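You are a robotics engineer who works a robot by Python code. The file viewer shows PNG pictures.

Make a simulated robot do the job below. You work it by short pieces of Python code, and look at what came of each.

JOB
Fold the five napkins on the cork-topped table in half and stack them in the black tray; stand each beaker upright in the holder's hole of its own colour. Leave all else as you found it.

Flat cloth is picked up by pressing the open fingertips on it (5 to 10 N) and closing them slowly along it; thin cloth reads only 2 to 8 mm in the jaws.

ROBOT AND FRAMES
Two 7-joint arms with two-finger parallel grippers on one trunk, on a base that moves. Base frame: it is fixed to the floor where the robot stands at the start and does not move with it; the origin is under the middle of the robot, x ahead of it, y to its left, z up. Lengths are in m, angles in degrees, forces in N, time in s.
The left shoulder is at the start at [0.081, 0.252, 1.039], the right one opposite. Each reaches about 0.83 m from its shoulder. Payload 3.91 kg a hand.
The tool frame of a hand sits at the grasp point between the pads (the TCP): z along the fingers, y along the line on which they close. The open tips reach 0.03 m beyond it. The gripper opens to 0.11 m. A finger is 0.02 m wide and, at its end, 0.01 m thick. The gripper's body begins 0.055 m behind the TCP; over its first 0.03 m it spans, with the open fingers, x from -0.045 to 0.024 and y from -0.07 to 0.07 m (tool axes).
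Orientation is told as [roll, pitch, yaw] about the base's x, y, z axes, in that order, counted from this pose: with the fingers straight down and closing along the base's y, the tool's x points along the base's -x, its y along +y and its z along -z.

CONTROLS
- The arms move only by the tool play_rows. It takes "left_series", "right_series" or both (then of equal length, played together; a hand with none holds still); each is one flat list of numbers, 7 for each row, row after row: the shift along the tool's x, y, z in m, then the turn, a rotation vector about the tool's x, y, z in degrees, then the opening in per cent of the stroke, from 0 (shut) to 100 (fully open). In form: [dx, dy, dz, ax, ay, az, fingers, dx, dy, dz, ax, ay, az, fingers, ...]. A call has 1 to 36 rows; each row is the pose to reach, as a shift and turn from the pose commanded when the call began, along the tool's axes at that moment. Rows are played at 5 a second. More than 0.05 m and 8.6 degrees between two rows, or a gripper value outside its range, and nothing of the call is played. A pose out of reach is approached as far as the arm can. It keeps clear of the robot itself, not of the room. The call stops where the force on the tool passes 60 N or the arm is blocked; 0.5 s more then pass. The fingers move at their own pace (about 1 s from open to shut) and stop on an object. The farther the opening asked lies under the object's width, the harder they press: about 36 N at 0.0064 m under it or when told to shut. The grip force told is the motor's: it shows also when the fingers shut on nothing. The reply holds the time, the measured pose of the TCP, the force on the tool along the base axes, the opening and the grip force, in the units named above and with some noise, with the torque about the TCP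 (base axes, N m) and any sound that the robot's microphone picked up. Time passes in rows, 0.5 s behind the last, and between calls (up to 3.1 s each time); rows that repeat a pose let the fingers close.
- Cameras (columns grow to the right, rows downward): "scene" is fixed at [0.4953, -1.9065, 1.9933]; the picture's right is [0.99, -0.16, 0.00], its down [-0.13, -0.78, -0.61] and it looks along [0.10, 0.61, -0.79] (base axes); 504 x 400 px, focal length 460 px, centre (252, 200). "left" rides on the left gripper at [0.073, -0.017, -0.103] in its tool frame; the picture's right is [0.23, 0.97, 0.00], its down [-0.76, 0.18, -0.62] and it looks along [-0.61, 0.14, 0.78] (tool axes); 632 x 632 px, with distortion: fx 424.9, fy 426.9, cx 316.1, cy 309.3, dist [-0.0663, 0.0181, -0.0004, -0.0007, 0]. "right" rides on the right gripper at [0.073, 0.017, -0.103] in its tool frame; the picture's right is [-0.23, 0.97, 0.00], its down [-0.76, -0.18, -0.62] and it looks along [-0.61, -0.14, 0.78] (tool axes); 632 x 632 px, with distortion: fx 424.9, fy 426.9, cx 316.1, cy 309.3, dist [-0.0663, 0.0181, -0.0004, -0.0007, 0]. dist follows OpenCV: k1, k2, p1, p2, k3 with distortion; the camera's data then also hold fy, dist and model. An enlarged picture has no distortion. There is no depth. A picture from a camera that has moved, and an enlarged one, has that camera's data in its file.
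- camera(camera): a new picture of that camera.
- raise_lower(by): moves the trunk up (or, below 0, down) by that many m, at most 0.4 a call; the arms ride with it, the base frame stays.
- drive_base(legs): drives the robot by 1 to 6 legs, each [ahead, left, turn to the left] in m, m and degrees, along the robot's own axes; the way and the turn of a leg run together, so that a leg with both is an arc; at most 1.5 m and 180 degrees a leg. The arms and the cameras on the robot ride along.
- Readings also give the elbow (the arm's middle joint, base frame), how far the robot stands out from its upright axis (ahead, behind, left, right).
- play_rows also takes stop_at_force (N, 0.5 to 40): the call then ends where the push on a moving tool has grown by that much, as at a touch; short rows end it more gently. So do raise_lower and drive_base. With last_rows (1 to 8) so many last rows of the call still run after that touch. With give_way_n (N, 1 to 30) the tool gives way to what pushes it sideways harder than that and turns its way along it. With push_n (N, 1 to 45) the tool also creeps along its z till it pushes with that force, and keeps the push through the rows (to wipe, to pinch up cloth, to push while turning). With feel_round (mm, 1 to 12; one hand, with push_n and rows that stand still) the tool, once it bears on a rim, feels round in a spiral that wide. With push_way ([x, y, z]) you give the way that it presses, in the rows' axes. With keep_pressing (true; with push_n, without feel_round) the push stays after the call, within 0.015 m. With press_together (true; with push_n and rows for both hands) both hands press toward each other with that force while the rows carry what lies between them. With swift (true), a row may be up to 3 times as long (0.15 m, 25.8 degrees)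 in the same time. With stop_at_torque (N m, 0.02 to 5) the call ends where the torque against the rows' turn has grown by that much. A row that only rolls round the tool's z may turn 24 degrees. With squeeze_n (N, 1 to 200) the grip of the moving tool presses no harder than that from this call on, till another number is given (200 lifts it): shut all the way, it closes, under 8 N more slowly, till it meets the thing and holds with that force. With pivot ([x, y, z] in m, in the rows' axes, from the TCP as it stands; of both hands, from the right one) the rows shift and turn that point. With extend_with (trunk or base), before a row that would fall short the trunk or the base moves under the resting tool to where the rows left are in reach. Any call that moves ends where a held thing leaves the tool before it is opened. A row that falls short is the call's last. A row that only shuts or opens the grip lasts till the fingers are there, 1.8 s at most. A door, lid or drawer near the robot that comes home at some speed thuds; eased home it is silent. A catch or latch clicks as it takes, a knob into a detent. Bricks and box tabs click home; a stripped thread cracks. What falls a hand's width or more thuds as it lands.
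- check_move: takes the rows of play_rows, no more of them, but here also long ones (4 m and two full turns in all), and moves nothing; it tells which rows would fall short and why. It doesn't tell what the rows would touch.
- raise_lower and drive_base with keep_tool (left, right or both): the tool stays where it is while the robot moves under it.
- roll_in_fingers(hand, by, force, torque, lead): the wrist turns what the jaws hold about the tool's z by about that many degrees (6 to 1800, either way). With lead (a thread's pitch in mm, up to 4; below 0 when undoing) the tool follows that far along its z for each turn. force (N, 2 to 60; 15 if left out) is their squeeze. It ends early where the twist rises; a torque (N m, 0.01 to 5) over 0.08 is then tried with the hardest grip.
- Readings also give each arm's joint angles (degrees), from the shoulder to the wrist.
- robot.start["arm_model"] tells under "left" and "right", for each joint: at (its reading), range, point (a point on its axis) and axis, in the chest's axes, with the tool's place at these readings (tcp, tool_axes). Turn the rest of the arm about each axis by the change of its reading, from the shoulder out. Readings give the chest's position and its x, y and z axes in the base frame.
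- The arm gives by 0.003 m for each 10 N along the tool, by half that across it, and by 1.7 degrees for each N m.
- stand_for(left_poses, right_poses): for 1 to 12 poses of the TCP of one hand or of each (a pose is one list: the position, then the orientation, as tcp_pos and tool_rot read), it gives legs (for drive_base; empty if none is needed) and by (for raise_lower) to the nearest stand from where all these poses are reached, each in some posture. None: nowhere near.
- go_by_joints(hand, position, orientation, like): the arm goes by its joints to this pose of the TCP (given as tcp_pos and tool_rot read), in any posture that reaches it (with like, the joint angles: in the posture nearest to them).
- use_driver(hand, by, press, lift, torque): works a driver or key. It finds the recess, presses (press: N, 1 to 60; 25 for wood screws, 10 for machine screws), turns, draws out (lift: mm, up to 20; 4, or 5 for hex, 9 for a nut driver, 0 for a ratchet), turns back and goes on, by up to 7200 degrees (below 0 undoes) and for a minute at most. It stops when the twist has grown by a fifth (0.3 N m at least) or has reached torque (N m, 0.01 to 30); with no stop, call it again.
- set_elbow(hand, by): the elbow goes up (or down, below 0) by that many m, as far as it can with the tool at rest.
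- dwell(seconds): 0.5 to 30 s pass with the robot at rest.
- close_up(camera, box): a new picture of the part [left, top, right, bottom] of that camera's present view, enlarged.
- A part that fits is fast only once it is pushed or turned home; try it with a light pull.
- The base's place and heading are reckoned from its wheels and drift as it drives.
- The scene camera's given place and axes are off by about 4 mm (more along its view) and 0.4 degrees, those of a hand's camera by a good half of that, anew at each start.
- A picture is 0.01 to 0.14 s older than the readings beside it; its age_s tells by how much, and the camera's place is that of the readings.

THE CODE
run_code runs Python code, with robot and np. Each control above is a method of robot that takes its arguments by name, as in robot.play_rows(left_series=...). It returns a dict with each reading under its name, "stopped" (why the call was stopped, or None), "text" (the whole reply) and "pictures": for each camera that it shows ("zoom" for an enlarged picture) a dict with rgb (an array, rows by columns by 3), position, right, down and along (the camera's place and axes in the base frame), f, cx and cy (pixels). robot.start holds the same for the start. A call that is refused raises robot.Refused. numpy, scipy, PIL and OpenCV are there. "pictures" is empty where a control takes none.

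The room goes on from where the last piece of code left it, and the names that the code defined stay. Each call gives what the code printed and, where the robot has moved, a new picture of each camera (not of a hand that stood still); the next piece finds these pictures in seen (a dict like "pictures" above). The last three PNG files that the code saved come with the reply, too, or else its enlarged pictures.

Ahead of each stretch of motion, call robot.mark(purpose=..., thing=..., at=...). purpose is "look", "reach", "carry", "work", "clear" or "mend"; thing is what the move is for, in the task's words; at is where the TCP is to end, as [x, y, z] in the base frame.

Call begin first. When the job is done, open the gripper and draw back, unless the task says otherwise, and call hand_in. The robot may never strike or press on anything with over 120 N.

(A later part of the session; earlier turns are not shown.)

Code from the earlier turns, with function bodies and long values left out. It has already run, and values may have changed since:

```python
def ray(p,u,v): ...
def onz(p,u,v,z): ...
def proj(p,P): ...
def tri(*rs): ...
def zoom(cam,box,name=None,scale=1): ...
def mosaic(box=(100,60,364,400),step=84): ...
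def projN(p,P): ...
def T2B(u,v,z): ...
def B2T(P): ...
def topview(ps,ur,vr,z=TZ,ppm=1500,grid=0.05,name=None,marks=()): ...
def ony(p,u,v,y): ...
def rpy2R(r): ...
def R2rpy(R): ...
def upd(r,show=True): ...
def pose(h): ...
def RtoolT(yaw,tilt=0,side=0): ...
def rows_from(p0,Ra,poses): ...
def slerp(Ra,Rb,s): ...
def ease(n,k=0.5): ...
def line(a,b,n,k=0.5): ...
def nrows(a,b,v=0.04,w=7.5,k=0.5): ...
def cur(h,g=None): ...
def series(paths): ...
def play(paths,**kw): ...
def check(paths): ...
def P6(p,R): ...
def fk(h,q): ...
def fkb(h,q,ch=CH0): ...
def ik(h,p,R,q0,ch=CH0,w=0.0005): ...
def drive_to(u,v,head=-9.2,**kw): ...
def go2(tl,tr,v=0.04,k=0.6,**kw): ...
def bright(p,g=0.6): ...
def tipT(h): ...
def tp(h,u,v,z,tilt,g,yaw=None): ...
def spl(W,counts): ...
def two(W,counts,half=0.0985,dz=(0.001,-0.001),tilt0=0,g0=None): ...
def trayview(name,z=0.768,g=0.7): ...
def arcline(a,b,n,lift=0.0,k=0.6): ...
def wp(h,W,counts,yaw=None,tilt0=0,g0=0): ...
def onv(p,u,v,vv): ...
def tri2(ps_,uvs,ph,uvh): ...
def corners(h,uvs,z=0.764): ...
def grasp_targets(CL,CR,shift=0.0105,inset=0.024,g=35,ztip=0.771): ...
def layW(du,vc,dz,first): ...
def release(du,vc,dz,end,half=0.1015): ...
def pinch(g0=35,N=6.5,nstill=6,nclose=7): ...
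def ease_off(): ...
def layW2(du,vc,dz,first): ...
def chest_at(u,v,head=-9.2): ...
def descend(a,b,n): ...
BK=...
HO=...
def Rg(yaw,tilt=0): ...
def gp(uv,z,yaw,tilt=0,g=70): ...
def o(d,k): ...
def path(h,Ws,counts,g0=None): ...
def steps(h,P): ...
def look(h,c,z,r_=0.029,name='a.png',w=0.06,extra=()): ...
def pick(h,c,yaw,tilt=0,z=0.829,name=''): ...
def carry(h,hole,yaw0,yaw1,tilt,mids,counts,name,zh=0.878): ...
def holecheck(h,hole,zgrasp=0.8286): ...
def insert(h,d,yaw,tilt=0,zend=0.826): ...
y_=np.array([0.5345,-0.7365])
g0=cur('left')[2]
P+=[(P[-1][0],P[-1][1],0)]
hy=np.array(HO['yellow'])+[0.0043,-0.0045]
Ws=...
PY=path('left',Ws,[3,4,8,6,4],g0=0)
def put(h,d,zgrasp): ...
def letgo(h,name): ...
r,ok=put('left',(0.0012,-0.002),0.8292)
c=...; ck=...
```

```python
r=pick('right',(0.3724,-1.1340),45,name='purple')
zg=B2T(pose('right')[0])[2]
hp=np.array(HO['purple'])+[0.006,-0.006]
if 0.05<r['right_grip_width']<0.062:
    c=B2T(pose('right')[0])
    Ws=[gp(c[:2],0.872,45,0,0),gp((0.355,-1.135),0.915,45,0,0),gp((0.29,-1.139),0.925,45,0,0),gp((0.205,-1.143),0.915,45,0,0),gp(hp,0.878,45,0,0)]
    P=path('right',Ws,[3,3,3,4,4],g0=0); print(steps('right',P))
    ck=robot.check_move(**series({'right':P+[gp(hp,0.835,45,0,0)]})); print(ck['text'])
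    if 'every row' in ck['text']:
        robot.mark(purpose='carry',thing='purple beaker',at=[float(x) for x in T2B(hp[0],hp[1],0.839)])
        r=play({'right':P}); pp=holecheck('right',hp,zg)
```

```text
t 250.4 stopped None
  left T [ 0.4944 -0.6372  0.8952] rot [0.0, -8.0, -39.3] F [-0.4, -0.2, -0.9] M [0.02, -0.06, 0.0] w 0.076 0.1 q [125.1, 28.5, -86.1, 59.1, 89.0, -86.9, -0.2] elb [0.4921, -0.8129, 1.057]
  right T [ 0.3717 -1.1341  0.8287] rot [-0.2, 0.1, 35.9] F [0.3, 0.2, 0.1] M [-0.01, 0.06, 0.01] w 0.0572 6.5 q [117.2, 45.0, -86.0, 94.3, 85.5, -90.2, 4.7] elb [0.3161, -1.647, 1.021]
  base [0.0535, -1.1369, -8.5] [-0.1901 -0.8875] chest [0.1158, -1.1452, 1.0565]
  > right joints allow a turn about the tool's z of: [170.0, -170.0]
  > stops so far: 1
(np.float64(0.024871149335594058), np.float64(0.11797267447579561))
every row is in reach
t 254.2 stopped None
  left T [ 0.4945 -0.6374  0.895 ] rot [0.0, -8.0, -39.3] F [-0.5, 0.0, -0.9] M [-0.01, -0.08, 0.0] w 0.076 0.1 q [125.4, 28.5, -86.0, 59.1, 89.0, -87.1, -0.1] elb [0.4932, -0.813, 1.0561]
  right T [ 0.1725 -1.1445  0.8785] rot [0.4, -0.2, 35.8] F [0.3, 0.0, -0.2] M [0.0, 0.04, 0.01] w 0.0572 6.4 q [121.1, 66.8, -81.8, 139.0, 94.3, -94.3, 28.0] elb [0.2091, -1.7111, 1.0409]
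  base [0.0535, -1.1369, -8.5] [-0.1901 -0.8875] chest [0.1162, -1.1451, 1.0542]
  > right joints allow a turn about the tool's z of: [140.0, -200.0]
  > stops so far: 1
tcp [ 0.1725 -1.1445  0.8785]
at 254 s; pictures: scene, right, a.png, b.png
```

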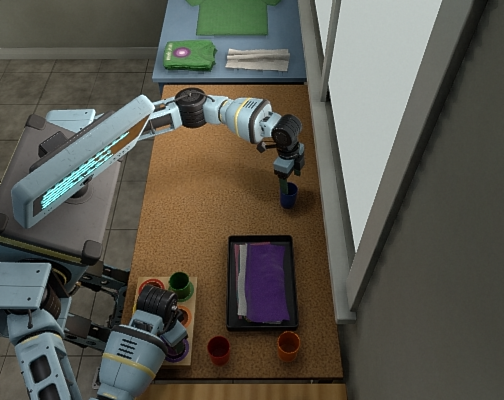

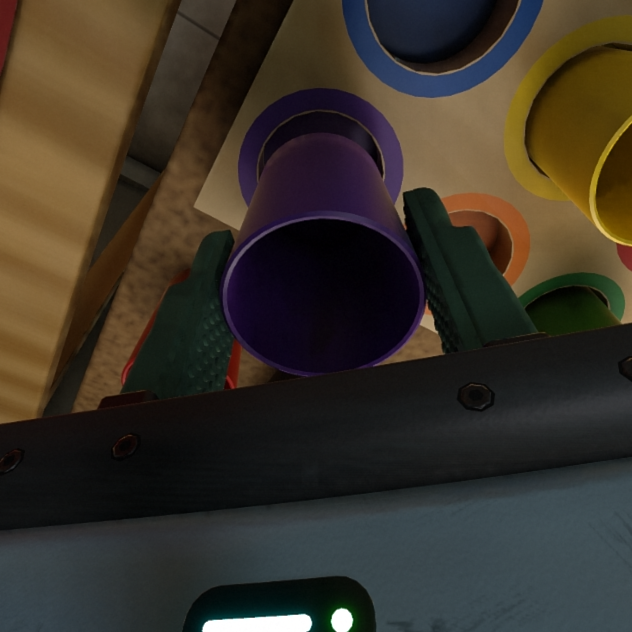

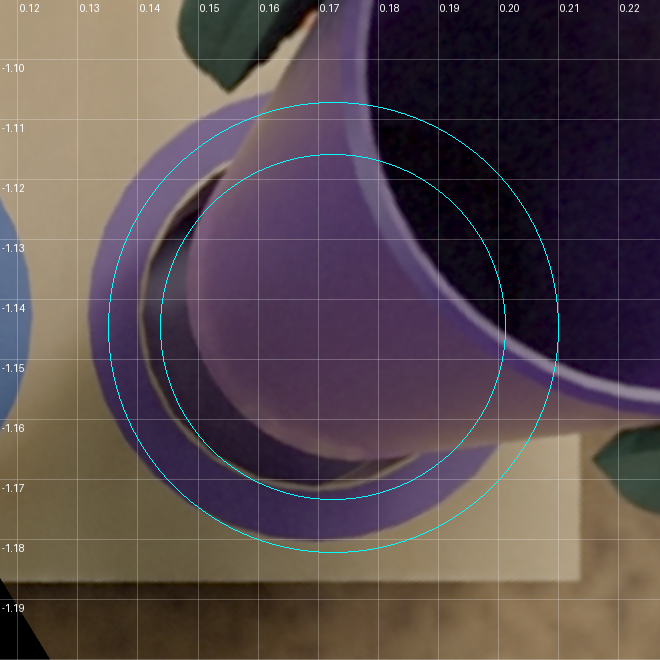

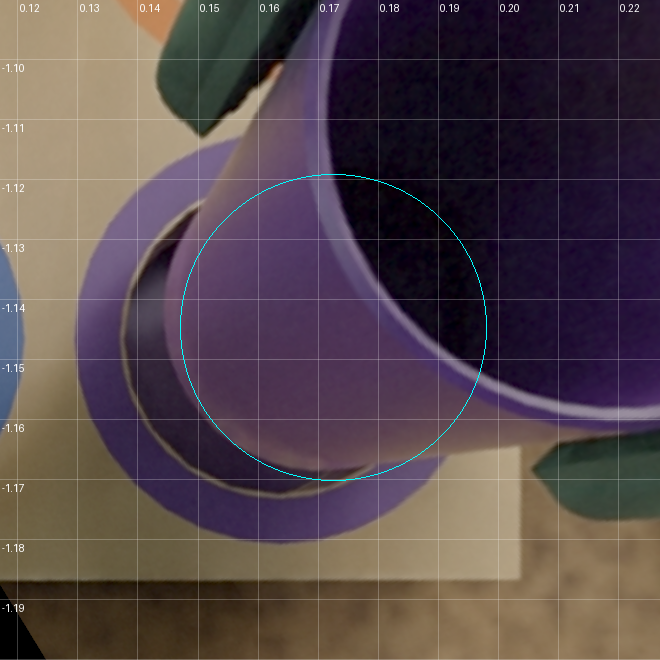

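```python
def put(h,d,zgrasp):
    c=B2T(pose(h)[0]); t=c[:2]+np.array(d); R=pose(h)[1]; ze=zgrasp+0.0095
    P=[(T2B(t[0],t[1],z),R,0) for z in np.linspace(c[2],ze,9)[1:]]
    r=play({h:P},stop_at_force=5)
    z=B2T(pose(h)[0])[2]
    return r,(z<ze+0.005)
r,ok=put('right',(-0.0008,0.0),zg); print(ok)
if ok:
    c=B2T(pose('right')[0]); o_=np.array(BK['orange'])+[0.0062,-0.0045]
    r=play({'right':letgo('right','purple')})
    P=path('right',[gp(c[:2],0.892,45,0,67),gp((0.24,-1.144),0.907,45,0,69),gp((0.40,-1.143),0.905,42,0,69),gp(o_,0.89,40,0,69)],[3,3,5,4],g0=66); print(steps('right',P))
    robot.mark(purpose='reach',thing='orange beaker',at=[float(x) for x in P[-1][0]])
    r=play({'right':P})
    look('right',o_,0.835); zoom('scene',[120,255,220,375],'b.png',2);
```

```text
t 256.6 stopped stopped in row 8 (right hand): the force on the tool changed by as much as was asked; the commanded pose now lies on the row's line, as far along as the tool got
  left T [ 0.4945 -0.6374  0.895 ] rot [0.0, -8.0, -39.3] F [-0.5, 0.0, -0.8] M [-0.01, -0.08, 0.0] w 0.076 0.1 q [125.1, 28.5, -86.1, 59.0, 89.0, -86.9, -0.2] elb [0.4921, -0.813, 1.0568]
  right T [ 0.1715 -1.1449  0.8409] rot [0.4, -0.2, 35.9] F [0.5, 0.2, 0.1] M [-0.03, 0.08, 0.01] w 0.0572 6.7 q [116.9, 67.2, -86.2, 139.3, 87.1, -90.1, 27.7] elb [0.2059, -1.7119, 1.03]
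  base [0.0535, -1.1369, -8.5] [-0.1901 -0.8875] chest [0.1158, -1.1452, 1.0562]
  > right joints allow a turn about the tool's z of: [140.0, -200.0]
  > stops so far: 1
  > stopped in row 8 (right hand): the force on the tool changed by as much as was asked; the commanded pose now lies on the row's line, as far along as the tool got
True
t 257.1 stopped None
  left T [ 0.4946 -0.6374  0.895 ] rot [0.0, -8.0, -39.3] F [-0.5, -0.1, -0.9] M [0.01, -0.08, 0.0] w 0.076 0.1 q [125.1, 28.5, -86.1, 59.0, 89.0, -86.9, -0.2] elb [0.4921, -0.813, 1.0568]
  right T [ 0.1715 -1.1449  0.8409] rot [0.4, -0.2, 35.9] F [0.5, 0.2, 0.1] M [-0.04, 0.06, 0.01] w 0.0722 0.1 q [116.9, 67.2, -86.2, 139.3, 87.1, -90.1, 27.7] elb [0.2059, -1.7119, 1.03]
  base [0.0535, -1.1369, -8.5] [-0.1901 -0.8875] chest [0.1158, -1.1452, 1.0562]
  > right joints allow a turn about the tool's z of: [140.0, -200.0]
  > stops so far: 1
(np.float64(0.03563984488032893), np.float64(0.787489932870262))
t 260.5 stopped None
  left T [ 0.4947 -0.6374  0.8949] rot [0.0, -8.0, -39.3] F [-0.4, 0.1, -0.9] M [-0.02, -0.06, 0.0] w 0.076 0.1 q [124.8, 28.4, -86.2, 58.9, 88.9, -86.7, -0.3] elb [0.4918, -0.8132, 1.059]
  right T [ 0.4718 -1.1453  0.8902] rot [-0.1, 0.1, 30.6] F [0.4, 0.2, 0.1] M [-0.03, 0.05, 0.01] w 0.0752 0.0 q [123.1, 30.8, -83.5, 61.7, 86.8, -95.8, -8.4] elb [0.3711, -1.5851, 1.0509]
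  base [0.0535, -1.1369, -8.5] [-0.1901 -0.8875] chest [0.1153, -1.145, 1.0587]
  > right joints allow a turn about the tool's z of: [180.0, -160.0]
  > stops so far: 1
at 261 s; pictures: scene, right, a.png, b.png
```

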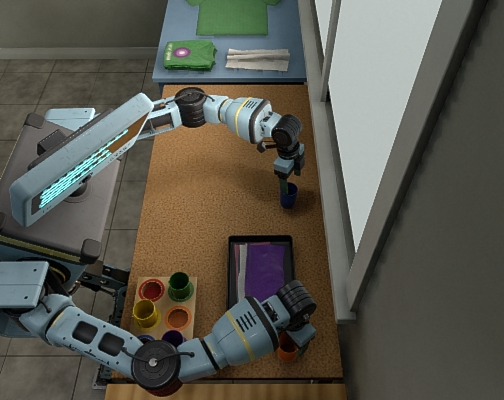

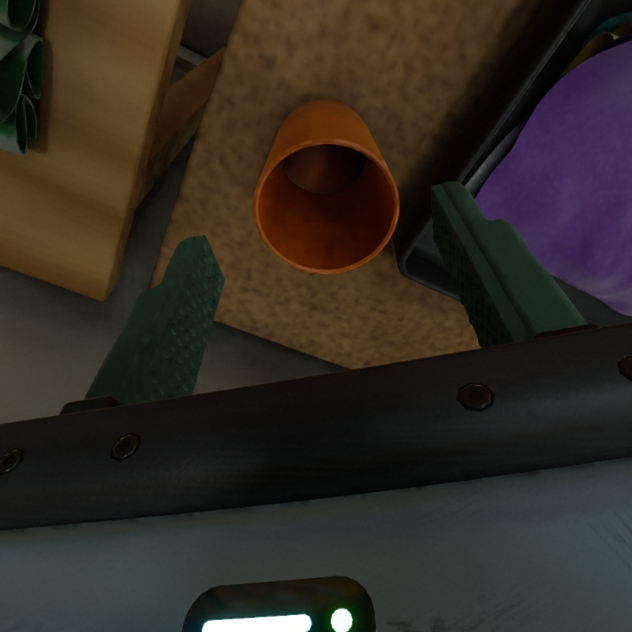

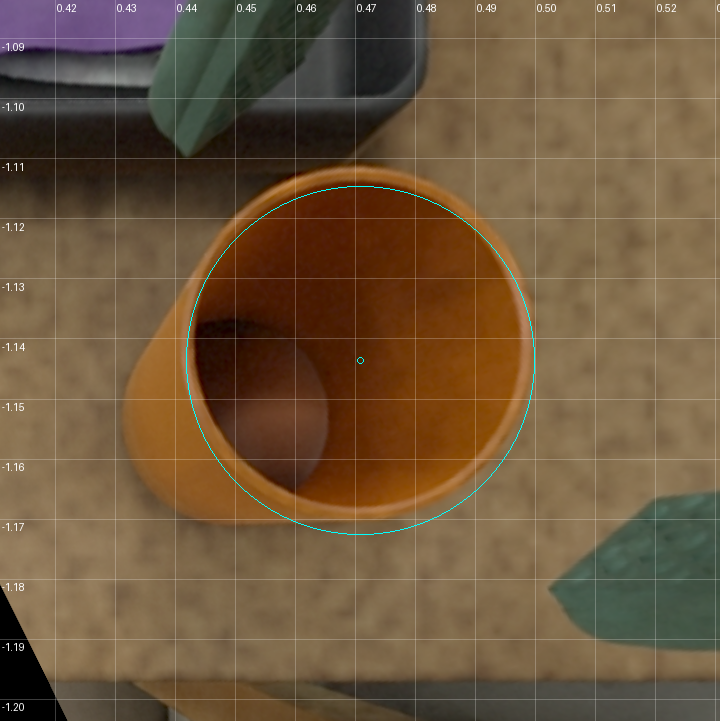

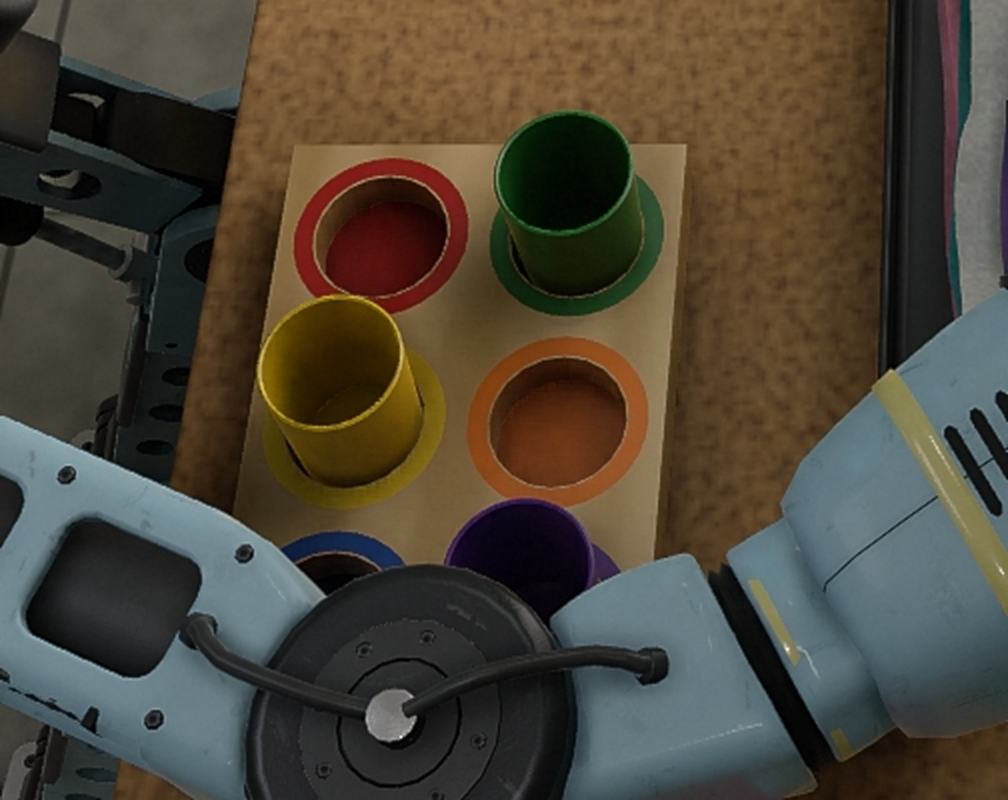

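```python
r=pick('right',(0.4720,-1.1424),40,name='orange')
zg=B2T(pose('right')[0])[2]
ho=np.array(HO['orange'])+[0.0055,-0.006]
if 0.05<r['right_grip_width']<0.062:
    c=B2T(pose('right')[0])
    Ws=[gp(c[:2],0.868,40,0,0),gp((0.43,-1.125),0.912,41,0,0),gp((0.29,-1.08),0.925,44,0,0),gp((0.19,-1.062),0.918,45,0,0),gp(ho,0.878,45,0,0)]
    P=path('right',Ws,[3,3,5,4,4],g0=0); print(steps('right',P))
    ck=robot.check_move(**series({'right':P+[gp(ho,0.835,45,0,0)]})); print(ck['text'])
    if 'every row' in ck['text']:
        robot.mark(purpose='carry',thing='orange beaker',at=[float(x) for x in T2B(ho[0],ho[1],0.839)])
        r=play({'right':P}); pp=holecheck('right',ho,zg)
```

```text
t 263.4 stopped None
  left T [ 0.4946 -0.6374  0.895 ] rot [0.0, -8.0, -39.3] F [-0.5, -0.2, -0.8] M [0.01, -0.07, 0.0] w 0.076 0.2 q [125.0, 28.5, -86.1, 59.0, 89.0, -86.9, -0.2] elb [0.4919, -0.8129, 1.0568]
  right T [ 0.4707 -1.142   0.829 ] rot [-0.2, 0.0, 30.7] F [0.6, 0.3, 0.3] M [-0.05, 0.08, 0.01] w 0.0571 8.3 q [118.7, 31.0, -86.3, 62.5, 85.7, -89.4, -7.8] elb [0.3702, -1.585, 1.024]
  base [0.0535, -1.1369, -8.5] [-0.1901 -0.8875] chest [0.1159, -1.145, 1.0567]
  > right joints allow a turn about the tool's z of: [180.0, -160.0]
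  > stops so far: 1
(np.float64(0.0326217402889949), np.float64(0.7041014073554187))
every row is in reach
t 267.6 stopped None
  left T [ 0.4946 -0.6374  0.895 ] rot [0.0, -8.0, -39.3] F [-0.6, -0.2, -1.0] M [0.02, -0.09, 0.0] w 0.076 0.1 q [125.0, 28.5, -86.1, 59.0, 89.0, -86.9, -0.2] elb [0.4919, -0.8129, 1.0568]
  right T [ 0.172  -1.0609  0.8782] rot [0.3, 0.2, 35.6] F [0.4, 0.2, 0.2] M [-0.03, 0.06, 0.02] w 0.0569 8.0 q [121.3, 49.0, -82.9, 136.9, 93.6, -94.7, 43.8] elb [0.299, -1.662, 1.0411]
  base [0.0535, -1.1369, -8.5] [-0.1901 -0.8875] chest [0.116, -1.1451, 1.0566]
  > right joints allow a turn about the tool's z of: [130.0, -210.0]
  > stops so far: 1
tcp [ 0.172  -1.0609  0.8782]
at 268 s; pictures: scene, right, a.png, b.png
```

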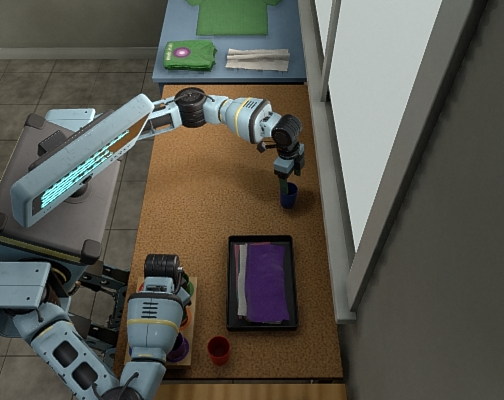

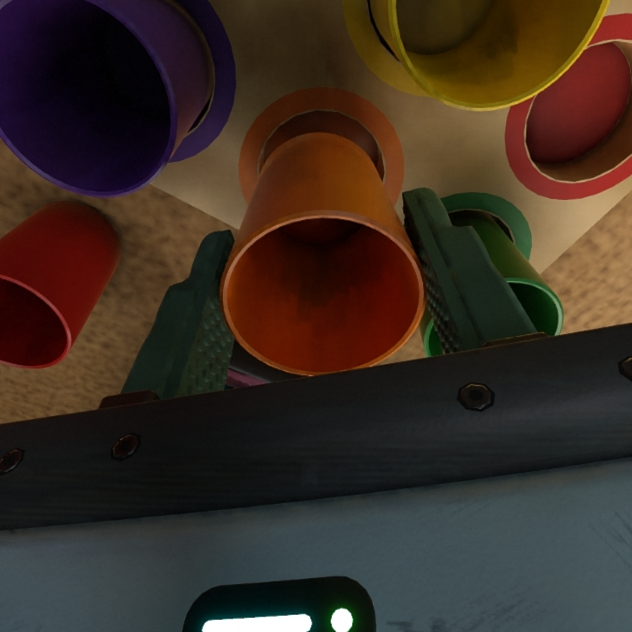

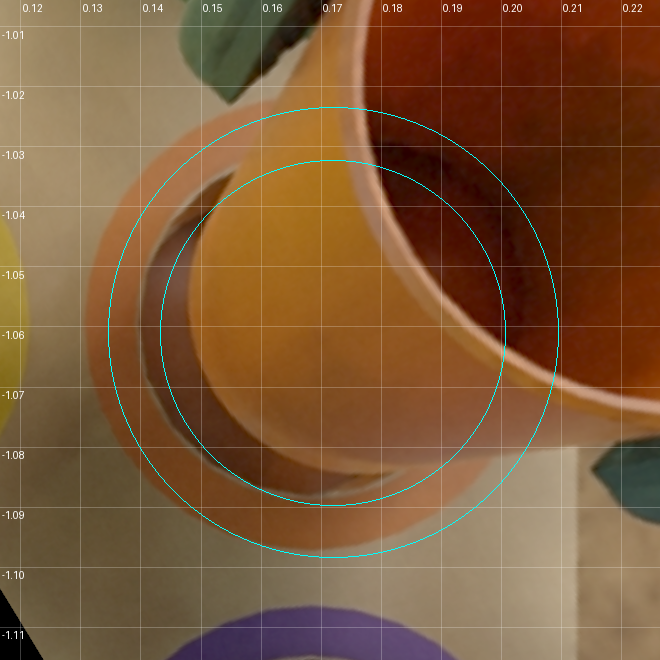

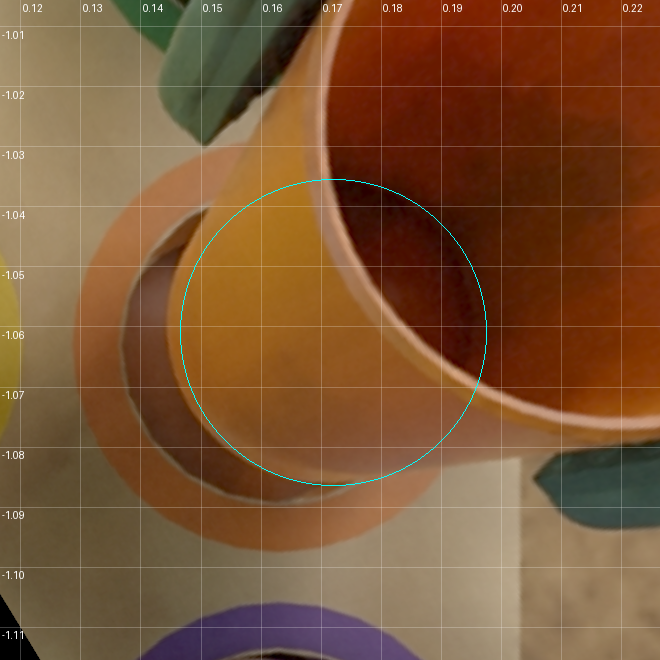

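```python
r,ok=put('right',(-0.0013,0.0005),zg); print(ok)
if ok:
    c=B2T(pose('right')[0]); r_=np.array(BK['red'])+[0.0065,-0.0045]
    r=play({'right':letgo('right','orange')})
    P=path('right',[gp(c[:2],0.892,45,0,67),gp((0.23,-1.105),0.905,45,0,69),gp(r_,0.89,45,0,69)],[3,3,4],g0=66); print(steps('right',P))
    robot.mark(purpose='reach',thing='red beaker',at=[float(x) for x in P[-1][0]])
    r=play({'right':P})
    look('right',r_,0.835); zoom('scene',[120,255,220,375],'b.png',2);
```

```text
t 270.0 stopped stopped in row 8 (right hand): the force on the tool changed by as much as was asked; the commanded pose now lies on the row's line, as far along as the tool got
  left T [ 0.4945 -0.6374  0.895 ] rot [0.0, -8.0, -39.3] F [-0.6, -0.3, -1.0] M [0.04, -0.1, 0.0] w 0.076 0.1 q [125.0, 28.5, -86.1, 59.0, 89.0, -86.9, -0.2] elb [0.4919, -0.8129, 1.0568]
  right T [ 0.1712 -1.06    0.8413] rot [0.3, 0.2, 35.7] F [0.3, 0.1, 0.6] M [-0.04, 0.03, 0.02] w 0.0571 8.5 q [116.6, 49.1, -86.0, 137.1, 86.6, -92.4, 43.7] elb [0.297, -1.662, 1.0201]
  base [0.0535, -1.1369, -8.5] [-0.1901 -0.8875] chest [0.1159, -1.145, 1.0566]
  > right joints allow a turn about the tool's z of: [130.0, -210.0]
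  > stops so far: 1
  > stopped in row 8 (right hand): the force on the tool changed by as much as was asked; the commanded pose now lies on the row's line, as far along as the tool got
True
t 270.6 stopped None
  left T [ 0.4946 -0.6374  0.895 ] rot [0.0, -8.0, -39.3] F [-0.6, -0.4, -1.0] M [0.04, -0.09, 0.0] w 0.076 0.1 q [125.0, 28.5, -86.1, 59.0, 89.0, -86.9, -0.2] elb [0.4919, -0.8129, 1.0568]
  right T [ 0.1712 -1.06    0.8413] rot [0.3, 0.2, 35.7] F [0.4, 0.2, 0.2] M [-0.04, 0.05, 0.02] w 0.0731 0.0 q [116.6, 49.1, -86.0, 137.1, 86.6, -92.4, 43.7] elb [0.2979, -1.6609, 1.0201]
  base [0.0535, -1.1369, -8.5] [-0.1901 -0.8875] chest [0.1159, -1.145, 1.0566]
  > right joints allow a turn about the tool's z of: [130.0, -210.0]
  > stops so far: 1
(np.float64(0.03115063793022501), np.float64(0.18022115897403085))
t 273.2 stopped None
  left T [ 0.4945 -0.6373  0.8951] rot [0.0, -8.0, -39.3] F [-0.4, -0.2, -1.0] M [0.02, -0.07, 0.0] w 0.076 0.1 q [124.9, 28.4, -86.2, 59.0, 89.0, -86.8, -0.2] elb [0.4921, -0.8132, 1.0579]
  right T [ 0.2906 -1.1541  0.8899] rot [-0.2, -0.3, 36.0] F [0.1, 0.1, 0.1] M [-0.02, 0.02, 0.02] w 0.076 0.0 q [120.3, 56.7, -80.5, 114.1, 91.2, -96.9, 12.8] elb [0.261, -1.687, 1.041]
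  base [0.0535, -1.1369, -8.5] [-0.1901 -0.8875] chest [0.1155, -1.1451, 1.0577]
  > right joints allow a turn about the tool's z of: [160.0, -180.0]
  > stops so far: 1
at 273 s; pictures: scene, right, a.png, b.png
```

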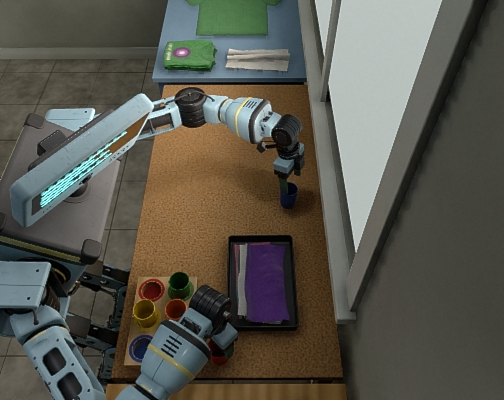

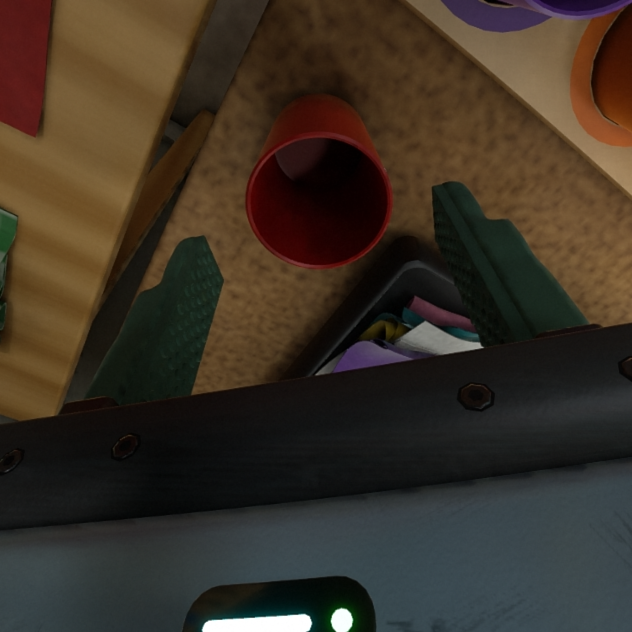

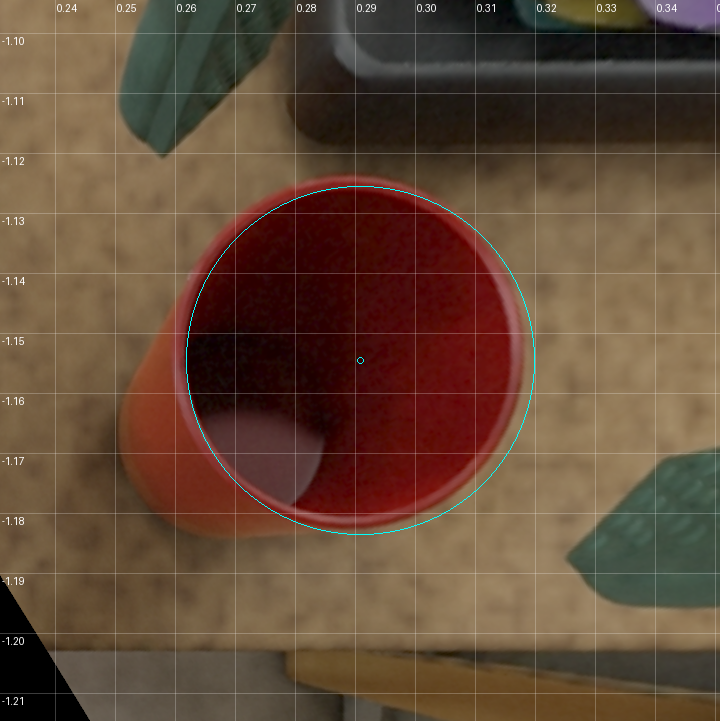

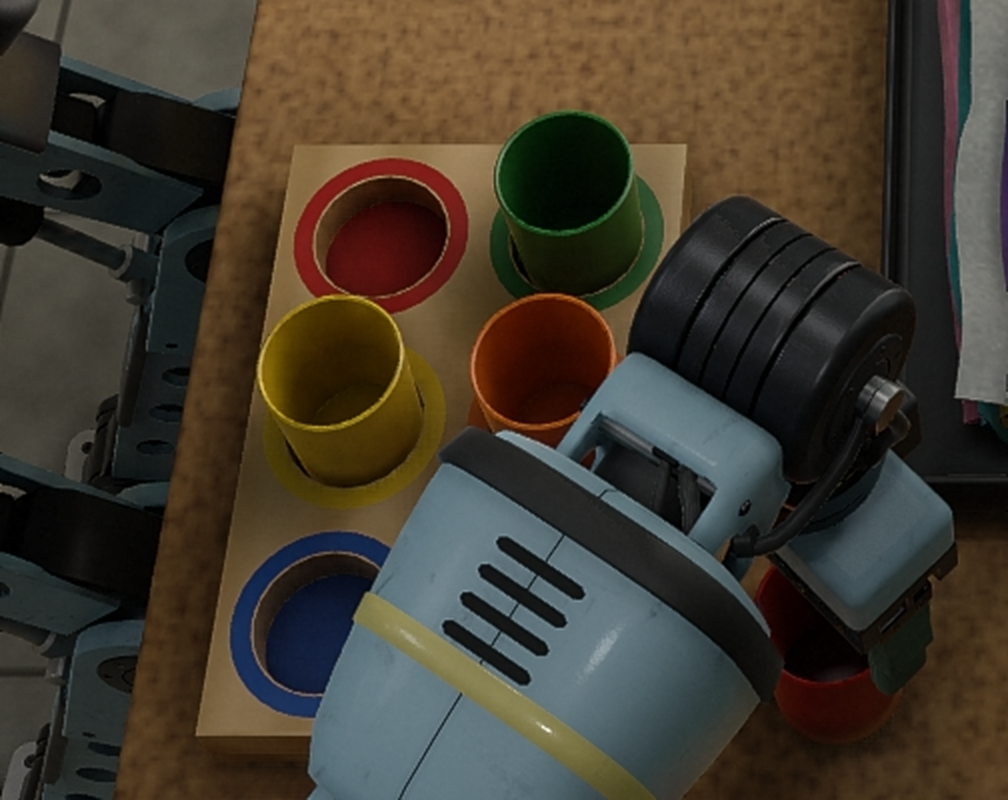

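```python
tl=gp((0.4934,-0.6385),0.829,-30,8,cur('left')[2]); tr=gp((0.2906,-1.1548),0.829,45,0,cur('right')[2])
robot.mark(purpose='reach',thing='red and blue beakers',at=[float(x) for x in tr[0]])
r=play({'left':descend(cur('left'),tl,5)+[(tl[0],tl[1],0)],'right':descend(cur('right'),tr,5)+[(tr[0],tr[1],0)]},squeeze_n=10)
zgl=B2T(pose('left')[0])[2]; zgr=B2T(pose('right')[0])[2]
if 0.05<r['right_grip_width']<0.062 and 0.05<r['left_grip_width']<0.062:
    cl=B2T(pose('left')[0]); cr=B2T(pose('right')[0])
    PL=path('left',[gp(cl[:2],0.868,-30,8,0),gp((0.46,-0.64),0.92,-36,8,0),gp((0.40,-0.645),0.935,-46,8,0),gp((0.36,-0.65),0.935,-52,8,0)],[3,3,5,5],g0=0)
    PR=path('right',[gp(cr[:2],0.868,45,0,0),gp((0.283,-1.115),0.92,45,0,0),gp((0.245,-0.985),0.932,45,0,0),gp((0.207,-0.888),0.932,45,0,0)],[3,3,5,5],g0=0)
    print(steps('left',PL),steps('right',PR))
    ck=robot.check_move(**series({'left':PL,'right':PR})); print(ck['text'])
    if 'every row' in ck['text']:
        robot.mark(purpose='carry',thing='red beaker',at=[float(x) for x in T2B(0.087,-0.975,0.84)])
        r=play({'left':PL,'right':PR})
        r=upd(robot.drive_base(legs=[[-0.09,-0.03,0],[-0.03,-0.057,0]]))
        hr=np.array(HO['red'])+[0.0045,-0.006]
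        pp=holecheck('right',hr,zgr)
```

```text
t 276.2 stopped None
  left T [ 0.4937 -0.6389  0.8286] rot [-0.1, -8.0, -39.3] F [-0.7, -0.3, -0.6] M [0.04, -0.11, 0.01] w 0.056 9.6 q [118.5, 28.6, -86.4, 59.5, 85.9, -81.1, 0.0] elb [0.4911, -0.812, 1.023]
  right T [ 0.2904 -1.1546  0.83  ] rot [0.2, 0.0, 36.0] F [0.3, 0.3, 0.4] M [-0.02, 0.06, 0.02] w 0.056 9.7 q [115.1, 57.0, -84.6, 113.9, 85.6, -90.4, 12.2] elb [0.2591, -1.6871, 1.02]
  base [0.0535, -1.1369, -8.5] [-0.1901 -0.8875] chest [0.1156, -1.1452, 1.0574]
  > left joints allow a turn about the tool's z of: [170.0, -170.0]
  > right joints allow a turn about the tool's z of: [160.0, -180.0]
  > stops so far: 1
(np.float64(0.02464103804420382), np.float64(2.444444068918476)) (np.float64(0.030391079742620945), np.float64(0.1361834936586039))
every row is in reach
t 279.9 stopped None
  left T [ 0.3594 -0.6499  0.935 ] rot [0.0, -8.0, -61.0] F [-0.6, -0.1, -0.9] M [0.01, -0.08, 0.0] w 0.056 9.2 q [127.3, 46.5, -82.5, 98.5, 94.4, -92.0, 0.1] elb [0.4491, -0.7171, 1.0681]
  right T [ 0.2081 -0.8875  0.9307] rot [0.0, 0.2, 35.3] F [0.2, 0.1, -0.1] M [-0.02, 0.03, 0.02] w 0.056 10.2 q [127.7, 15.2, -81.3, 111.5, 97.9, -97.7, 53.3] elb [0.4101, -1.503, 1.076]
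  base [0.0535, -1.1369, -8.5] [-0.1901 -0.8875] chest [0.1157, -1.1454, 1.0567]
  > left joints allow a turn about the tool's z of: [170.0, -170.0]
  > right joints allow a turn about the tool's z of: [120.0, -220.0]
  > stops so far: 1
t 282.1 stopped None
  left T [ 0.2395 -0.738   0.9352] rot [0.0, -8.0, -60.9] F [-0.6, -0.3, -1.1] M [0.02, -0.08, 0.0] w 0.056 9.2 q [127.3, 46.4, -82.5, 98.4, 94.5, -92.0, 0.1] elb [0.3161, -0.785, 1.0679]
  right T [ 0.0883 -0.9762  0.9308] rot [0.1, 0.2, 35.5] F [0.3, 0.2, -0.2] M [-0.03, 0.04, 0.02] w 0.056 9.7 q [127.7, 15.3, -81.2, 111.6, 97.9, -97.7, 53.2] elb [0.278, -1.5721, 1.0759]
  base [-0.0762, -1.2078, -8.3] [-0.3068 -0.9782] chest [-0.0168, -1.2136, 1.0569]
  > stops so far: 1
tcp [ 0.0883 -0.9762  0.9308]
at 282 s; pictures: scene, right, left, a.png, b.png
```

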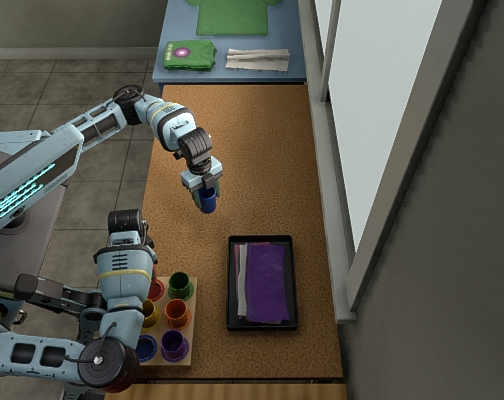

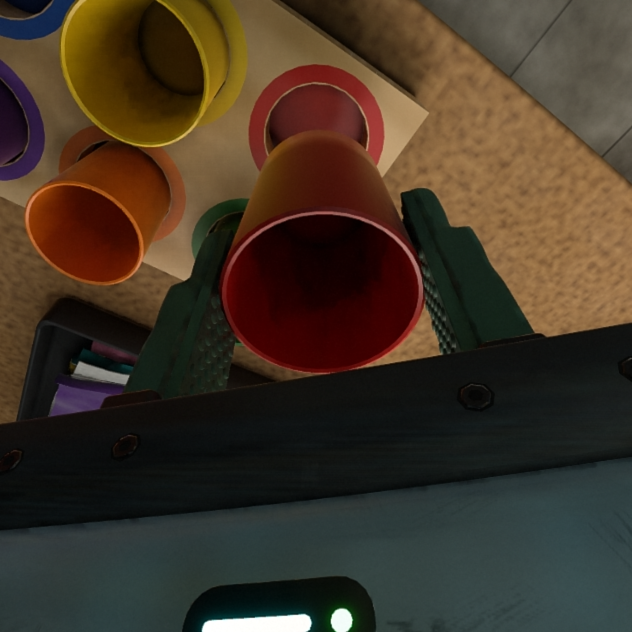

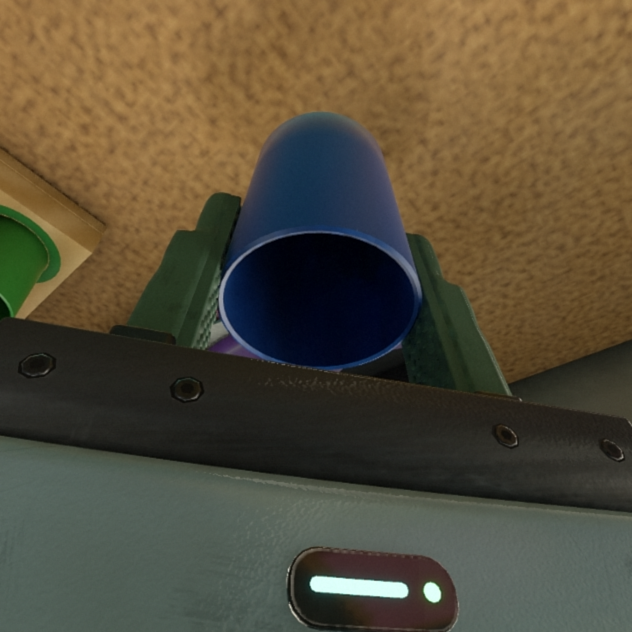

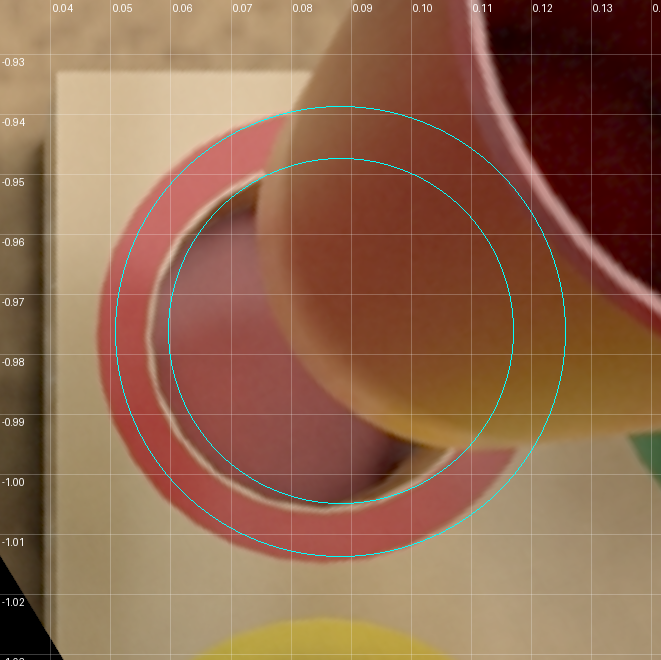

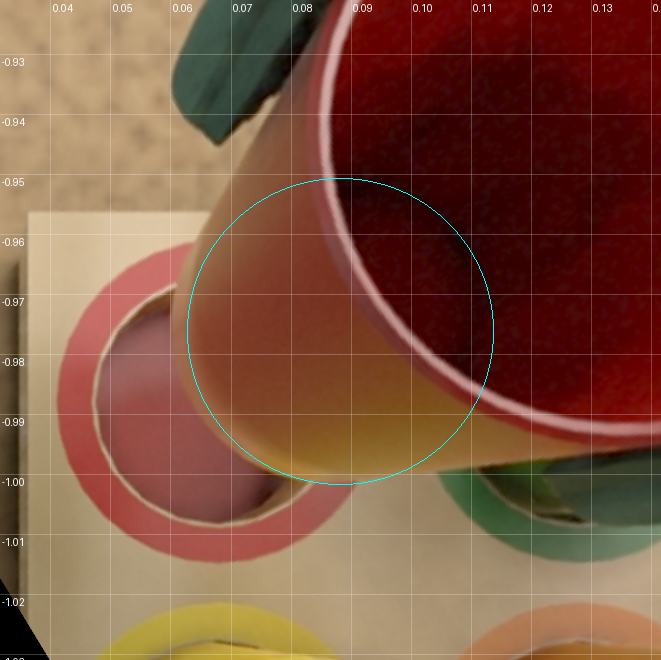

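```python
c=B2T(pose('right')[0]); t=c[:2]+[-0.0004,-0.0018]; R=pose('right')[1]
r=play({'right':line(cur('right',0),(T2B(t[0],t[1],0.872),R,0),3,0.4)})
r,ok=put('right',(0,0),zgr); print(ok)
if ok:
    c=B2T(pose('right')[0])
    r=play({'right':letgo('right','red')})
    hb=np.array(HO['blue'])+[0.0047,-0.0075]
    PR=path('right',[gp(c[:2],0.895,45,0,67),gp((0.085,-1.05),0.94,43,0,75),gp((0.06,-1.30),0.975,25,0,95),gp((0.04,-1.40),0.98,15,0,100),gp((0.04,-1.40),0.98,15,0,100)],[3,3,7,5,4],g0=66)
    PL=path('left',[gp((0.235,-0.745),0.935,-52,8,0),gp((0.13,-1.0),0.935,-55,8,0),gp(hb+[0.0,0.012],0.925,-55,8,0),gp(hb,0.878,-55,8,0)],[4,9,5,4],g0=0)
    print(steps('left',PL),steps('right',PR))
    ck=robot.check_move(**series({'left':PL+[gp(hb,0.835,-55,8,0)],'right':PR+[PR[-1]]})); print(ck['text'])
```

```text
t 283.1 stopped None
  left T [ 0.2398 -0.7381  0.9349] rot [-0.1, -8.0, -60.9] F [-0.4, 0.0, -1.1] M [-0.02, -0.06, 0.0] w 0.056 10.4 q [127.3, 46.4, -82.5, 98.4, 94.5, -92.0, 0.1] elb [0.3161, -0.785, 1.0679]
  right T [ 0.088  -0.9781  0.8713] rot [0.1, 0.2, 35.5] F [0.4, 0.1, 0.0] M [-0.02, 0.06, 0.02] w 0.056 9.9 q [121.9, 16.1, -86.0, 113.4, 90.6, -93.9, 53.4] elb [0.2781, -1.5759, 1.041]
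  base [-0.0763, -1.208, -8.3] [-0.3069 -0.9785] chest [-0.0166, -1.2137, 1.0568]
  > right joints allow a turn about the tool's z of: [120.0, -220.0]
  > stops so far: 1
t 285.5 stopped stopped in row 8 (right hand): the force on the tool changed by as much as was asked; the commanded pose now lies on the row's line, as far along as the tool got
  left T [ 0.2396 -0.7381  0.935 ] rot [-0.1, -8.0, -60.9] F [-0.6, -0.1, -1.1] M [-0.01, -0.08, 0.0] w 0.056 9.9 q [127.3, 46.4, -82.5, 98.4, 94.5, -92.0, 0.1] elb [0.3161, -0.785, 1.0679]
  right T [ 0.0881 -0.9782  0.8419] rot [0.1, 0.2, 35.5] F [0.3, 0.2, 0.4] M [-0.05, 0.04, 0.02] w 0.056 9.5 q [119.1, 16.3, -88.4, 113.4, 86.8, -92.0, 53.1] elb [0.2771, -1.5769, 1.0229]
  base [-0.0763, -1.208, -8.3] [-0.3069 -0.9785] chest [-0.0167, -1.2137, 1.0568]
  > right joints allow a turn about the tool's z of: [120.0, -220.0]
  > stops so far: 1
  > stopped in row 8 (right hand): the force on the tool changed by as much as was asked; the commanded pose now lies on the row's line, as far along as the tool got
True
t 286.2 stopped None
  left T [ 0.2397 -0.7381  0.9349] rot [-0.1, -8.0, -60.9] F [-0.5, 0.0, -1.1] M [-0.03, -0.07, 0.0] w 0.056 9.6 q [127.3, 46.4, -82.5, 98.4, 94.5, -92.0, 0.1] elb [0.3161, -0.785, 1.0679]
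  right T [ 0.0881 -0.9781  0.8419] rot [0.1, 0.2, 35.5] F [0.2, 0.4, 0.3] M [-0.06, 0.03, 0.02] w 0.0729 0.0 q [119.1, 16.3, -88.4, 113.4, 86.8, -92.0, 53.1] elb [0.2771, -1.5769, 1.0229]
  base [-0.0763, -1.208, -8.3] [-0.3069 -0.9785] chest [-0.0167, -1.2137, 1.0568]
  > right joints allow a turn about the tool's z of: [120.0, -220.0]
  > stops so far: 1
(np.float64(0.0395145937967076), np.float64(0.4710892135815659)) (np.float64(0.040705502085421466), np.float64(3.1042379180772004))
every row is in reach
at 286 s; pictures: scene, right
```

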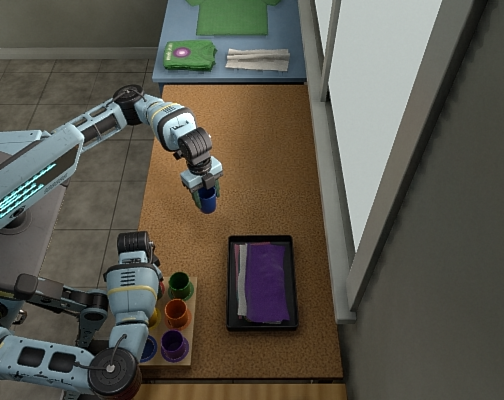

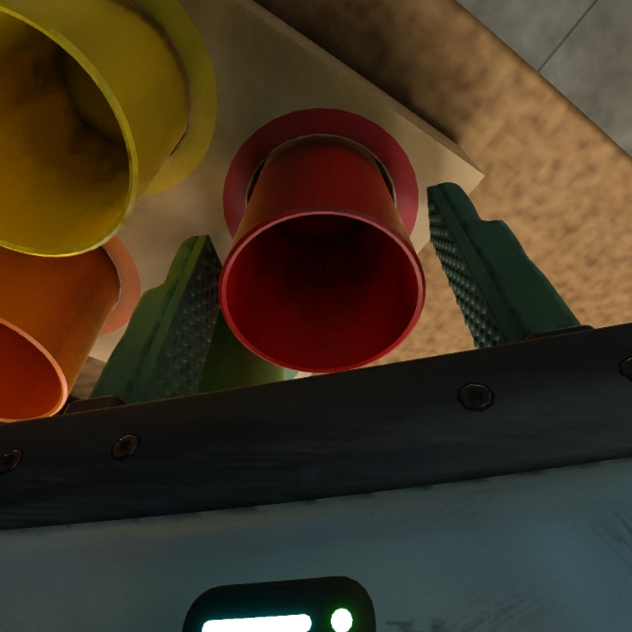

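```python
robot.mark(purpose='carry',thing='blue beaker',at=[float(x) for x in T2B(hb[0],hb[1],0.839)])
r=play({'left':PL,'right':PR})
pp=holecheck('left',hb,zgl)
```

```text
t 291.1 stopped None
  left T [ 0.0866 -1.1466  0.878 ] rot [0.1, -8.1, -64.4] F [-0.6, -0.6, -1.1] M [0.07, -0.09, 0.01] w 0.056 9.6 q [126.9, -12.0, -89.7, 87.2, 87.9, -83.8, 43.5] elb [0.3381, -1.1111, 1.066]
  right T [ 0.0402 -1.3996  0.9803] rot [0.1, 0.1, 6.0] F [0.2, 0.2, 0.2] M [-0.03, 0.04, 0.01] w 0.1078 0.0 q [125.3, 90.7, -67.1, 126.5, 105.6, -110.0, 24.2] elb [-0.062, -1.7979, 1.058]
  base [-0.0763, -1.208, -8.3] [-0.3069 -0.9785] chest [-0.0166, -1.2137, 1.0566]
  > left joints allow a turn about the tool's z of: [210.0, -130.0]
  > right joints allow a turn about the tool's z of: [140.0, -190.0]
  > stops so far: 1
tcp [ 0.0866 -1.1466  0.878 ]
at 291 s; pictures: scene, right, left, a.png, b.png
```

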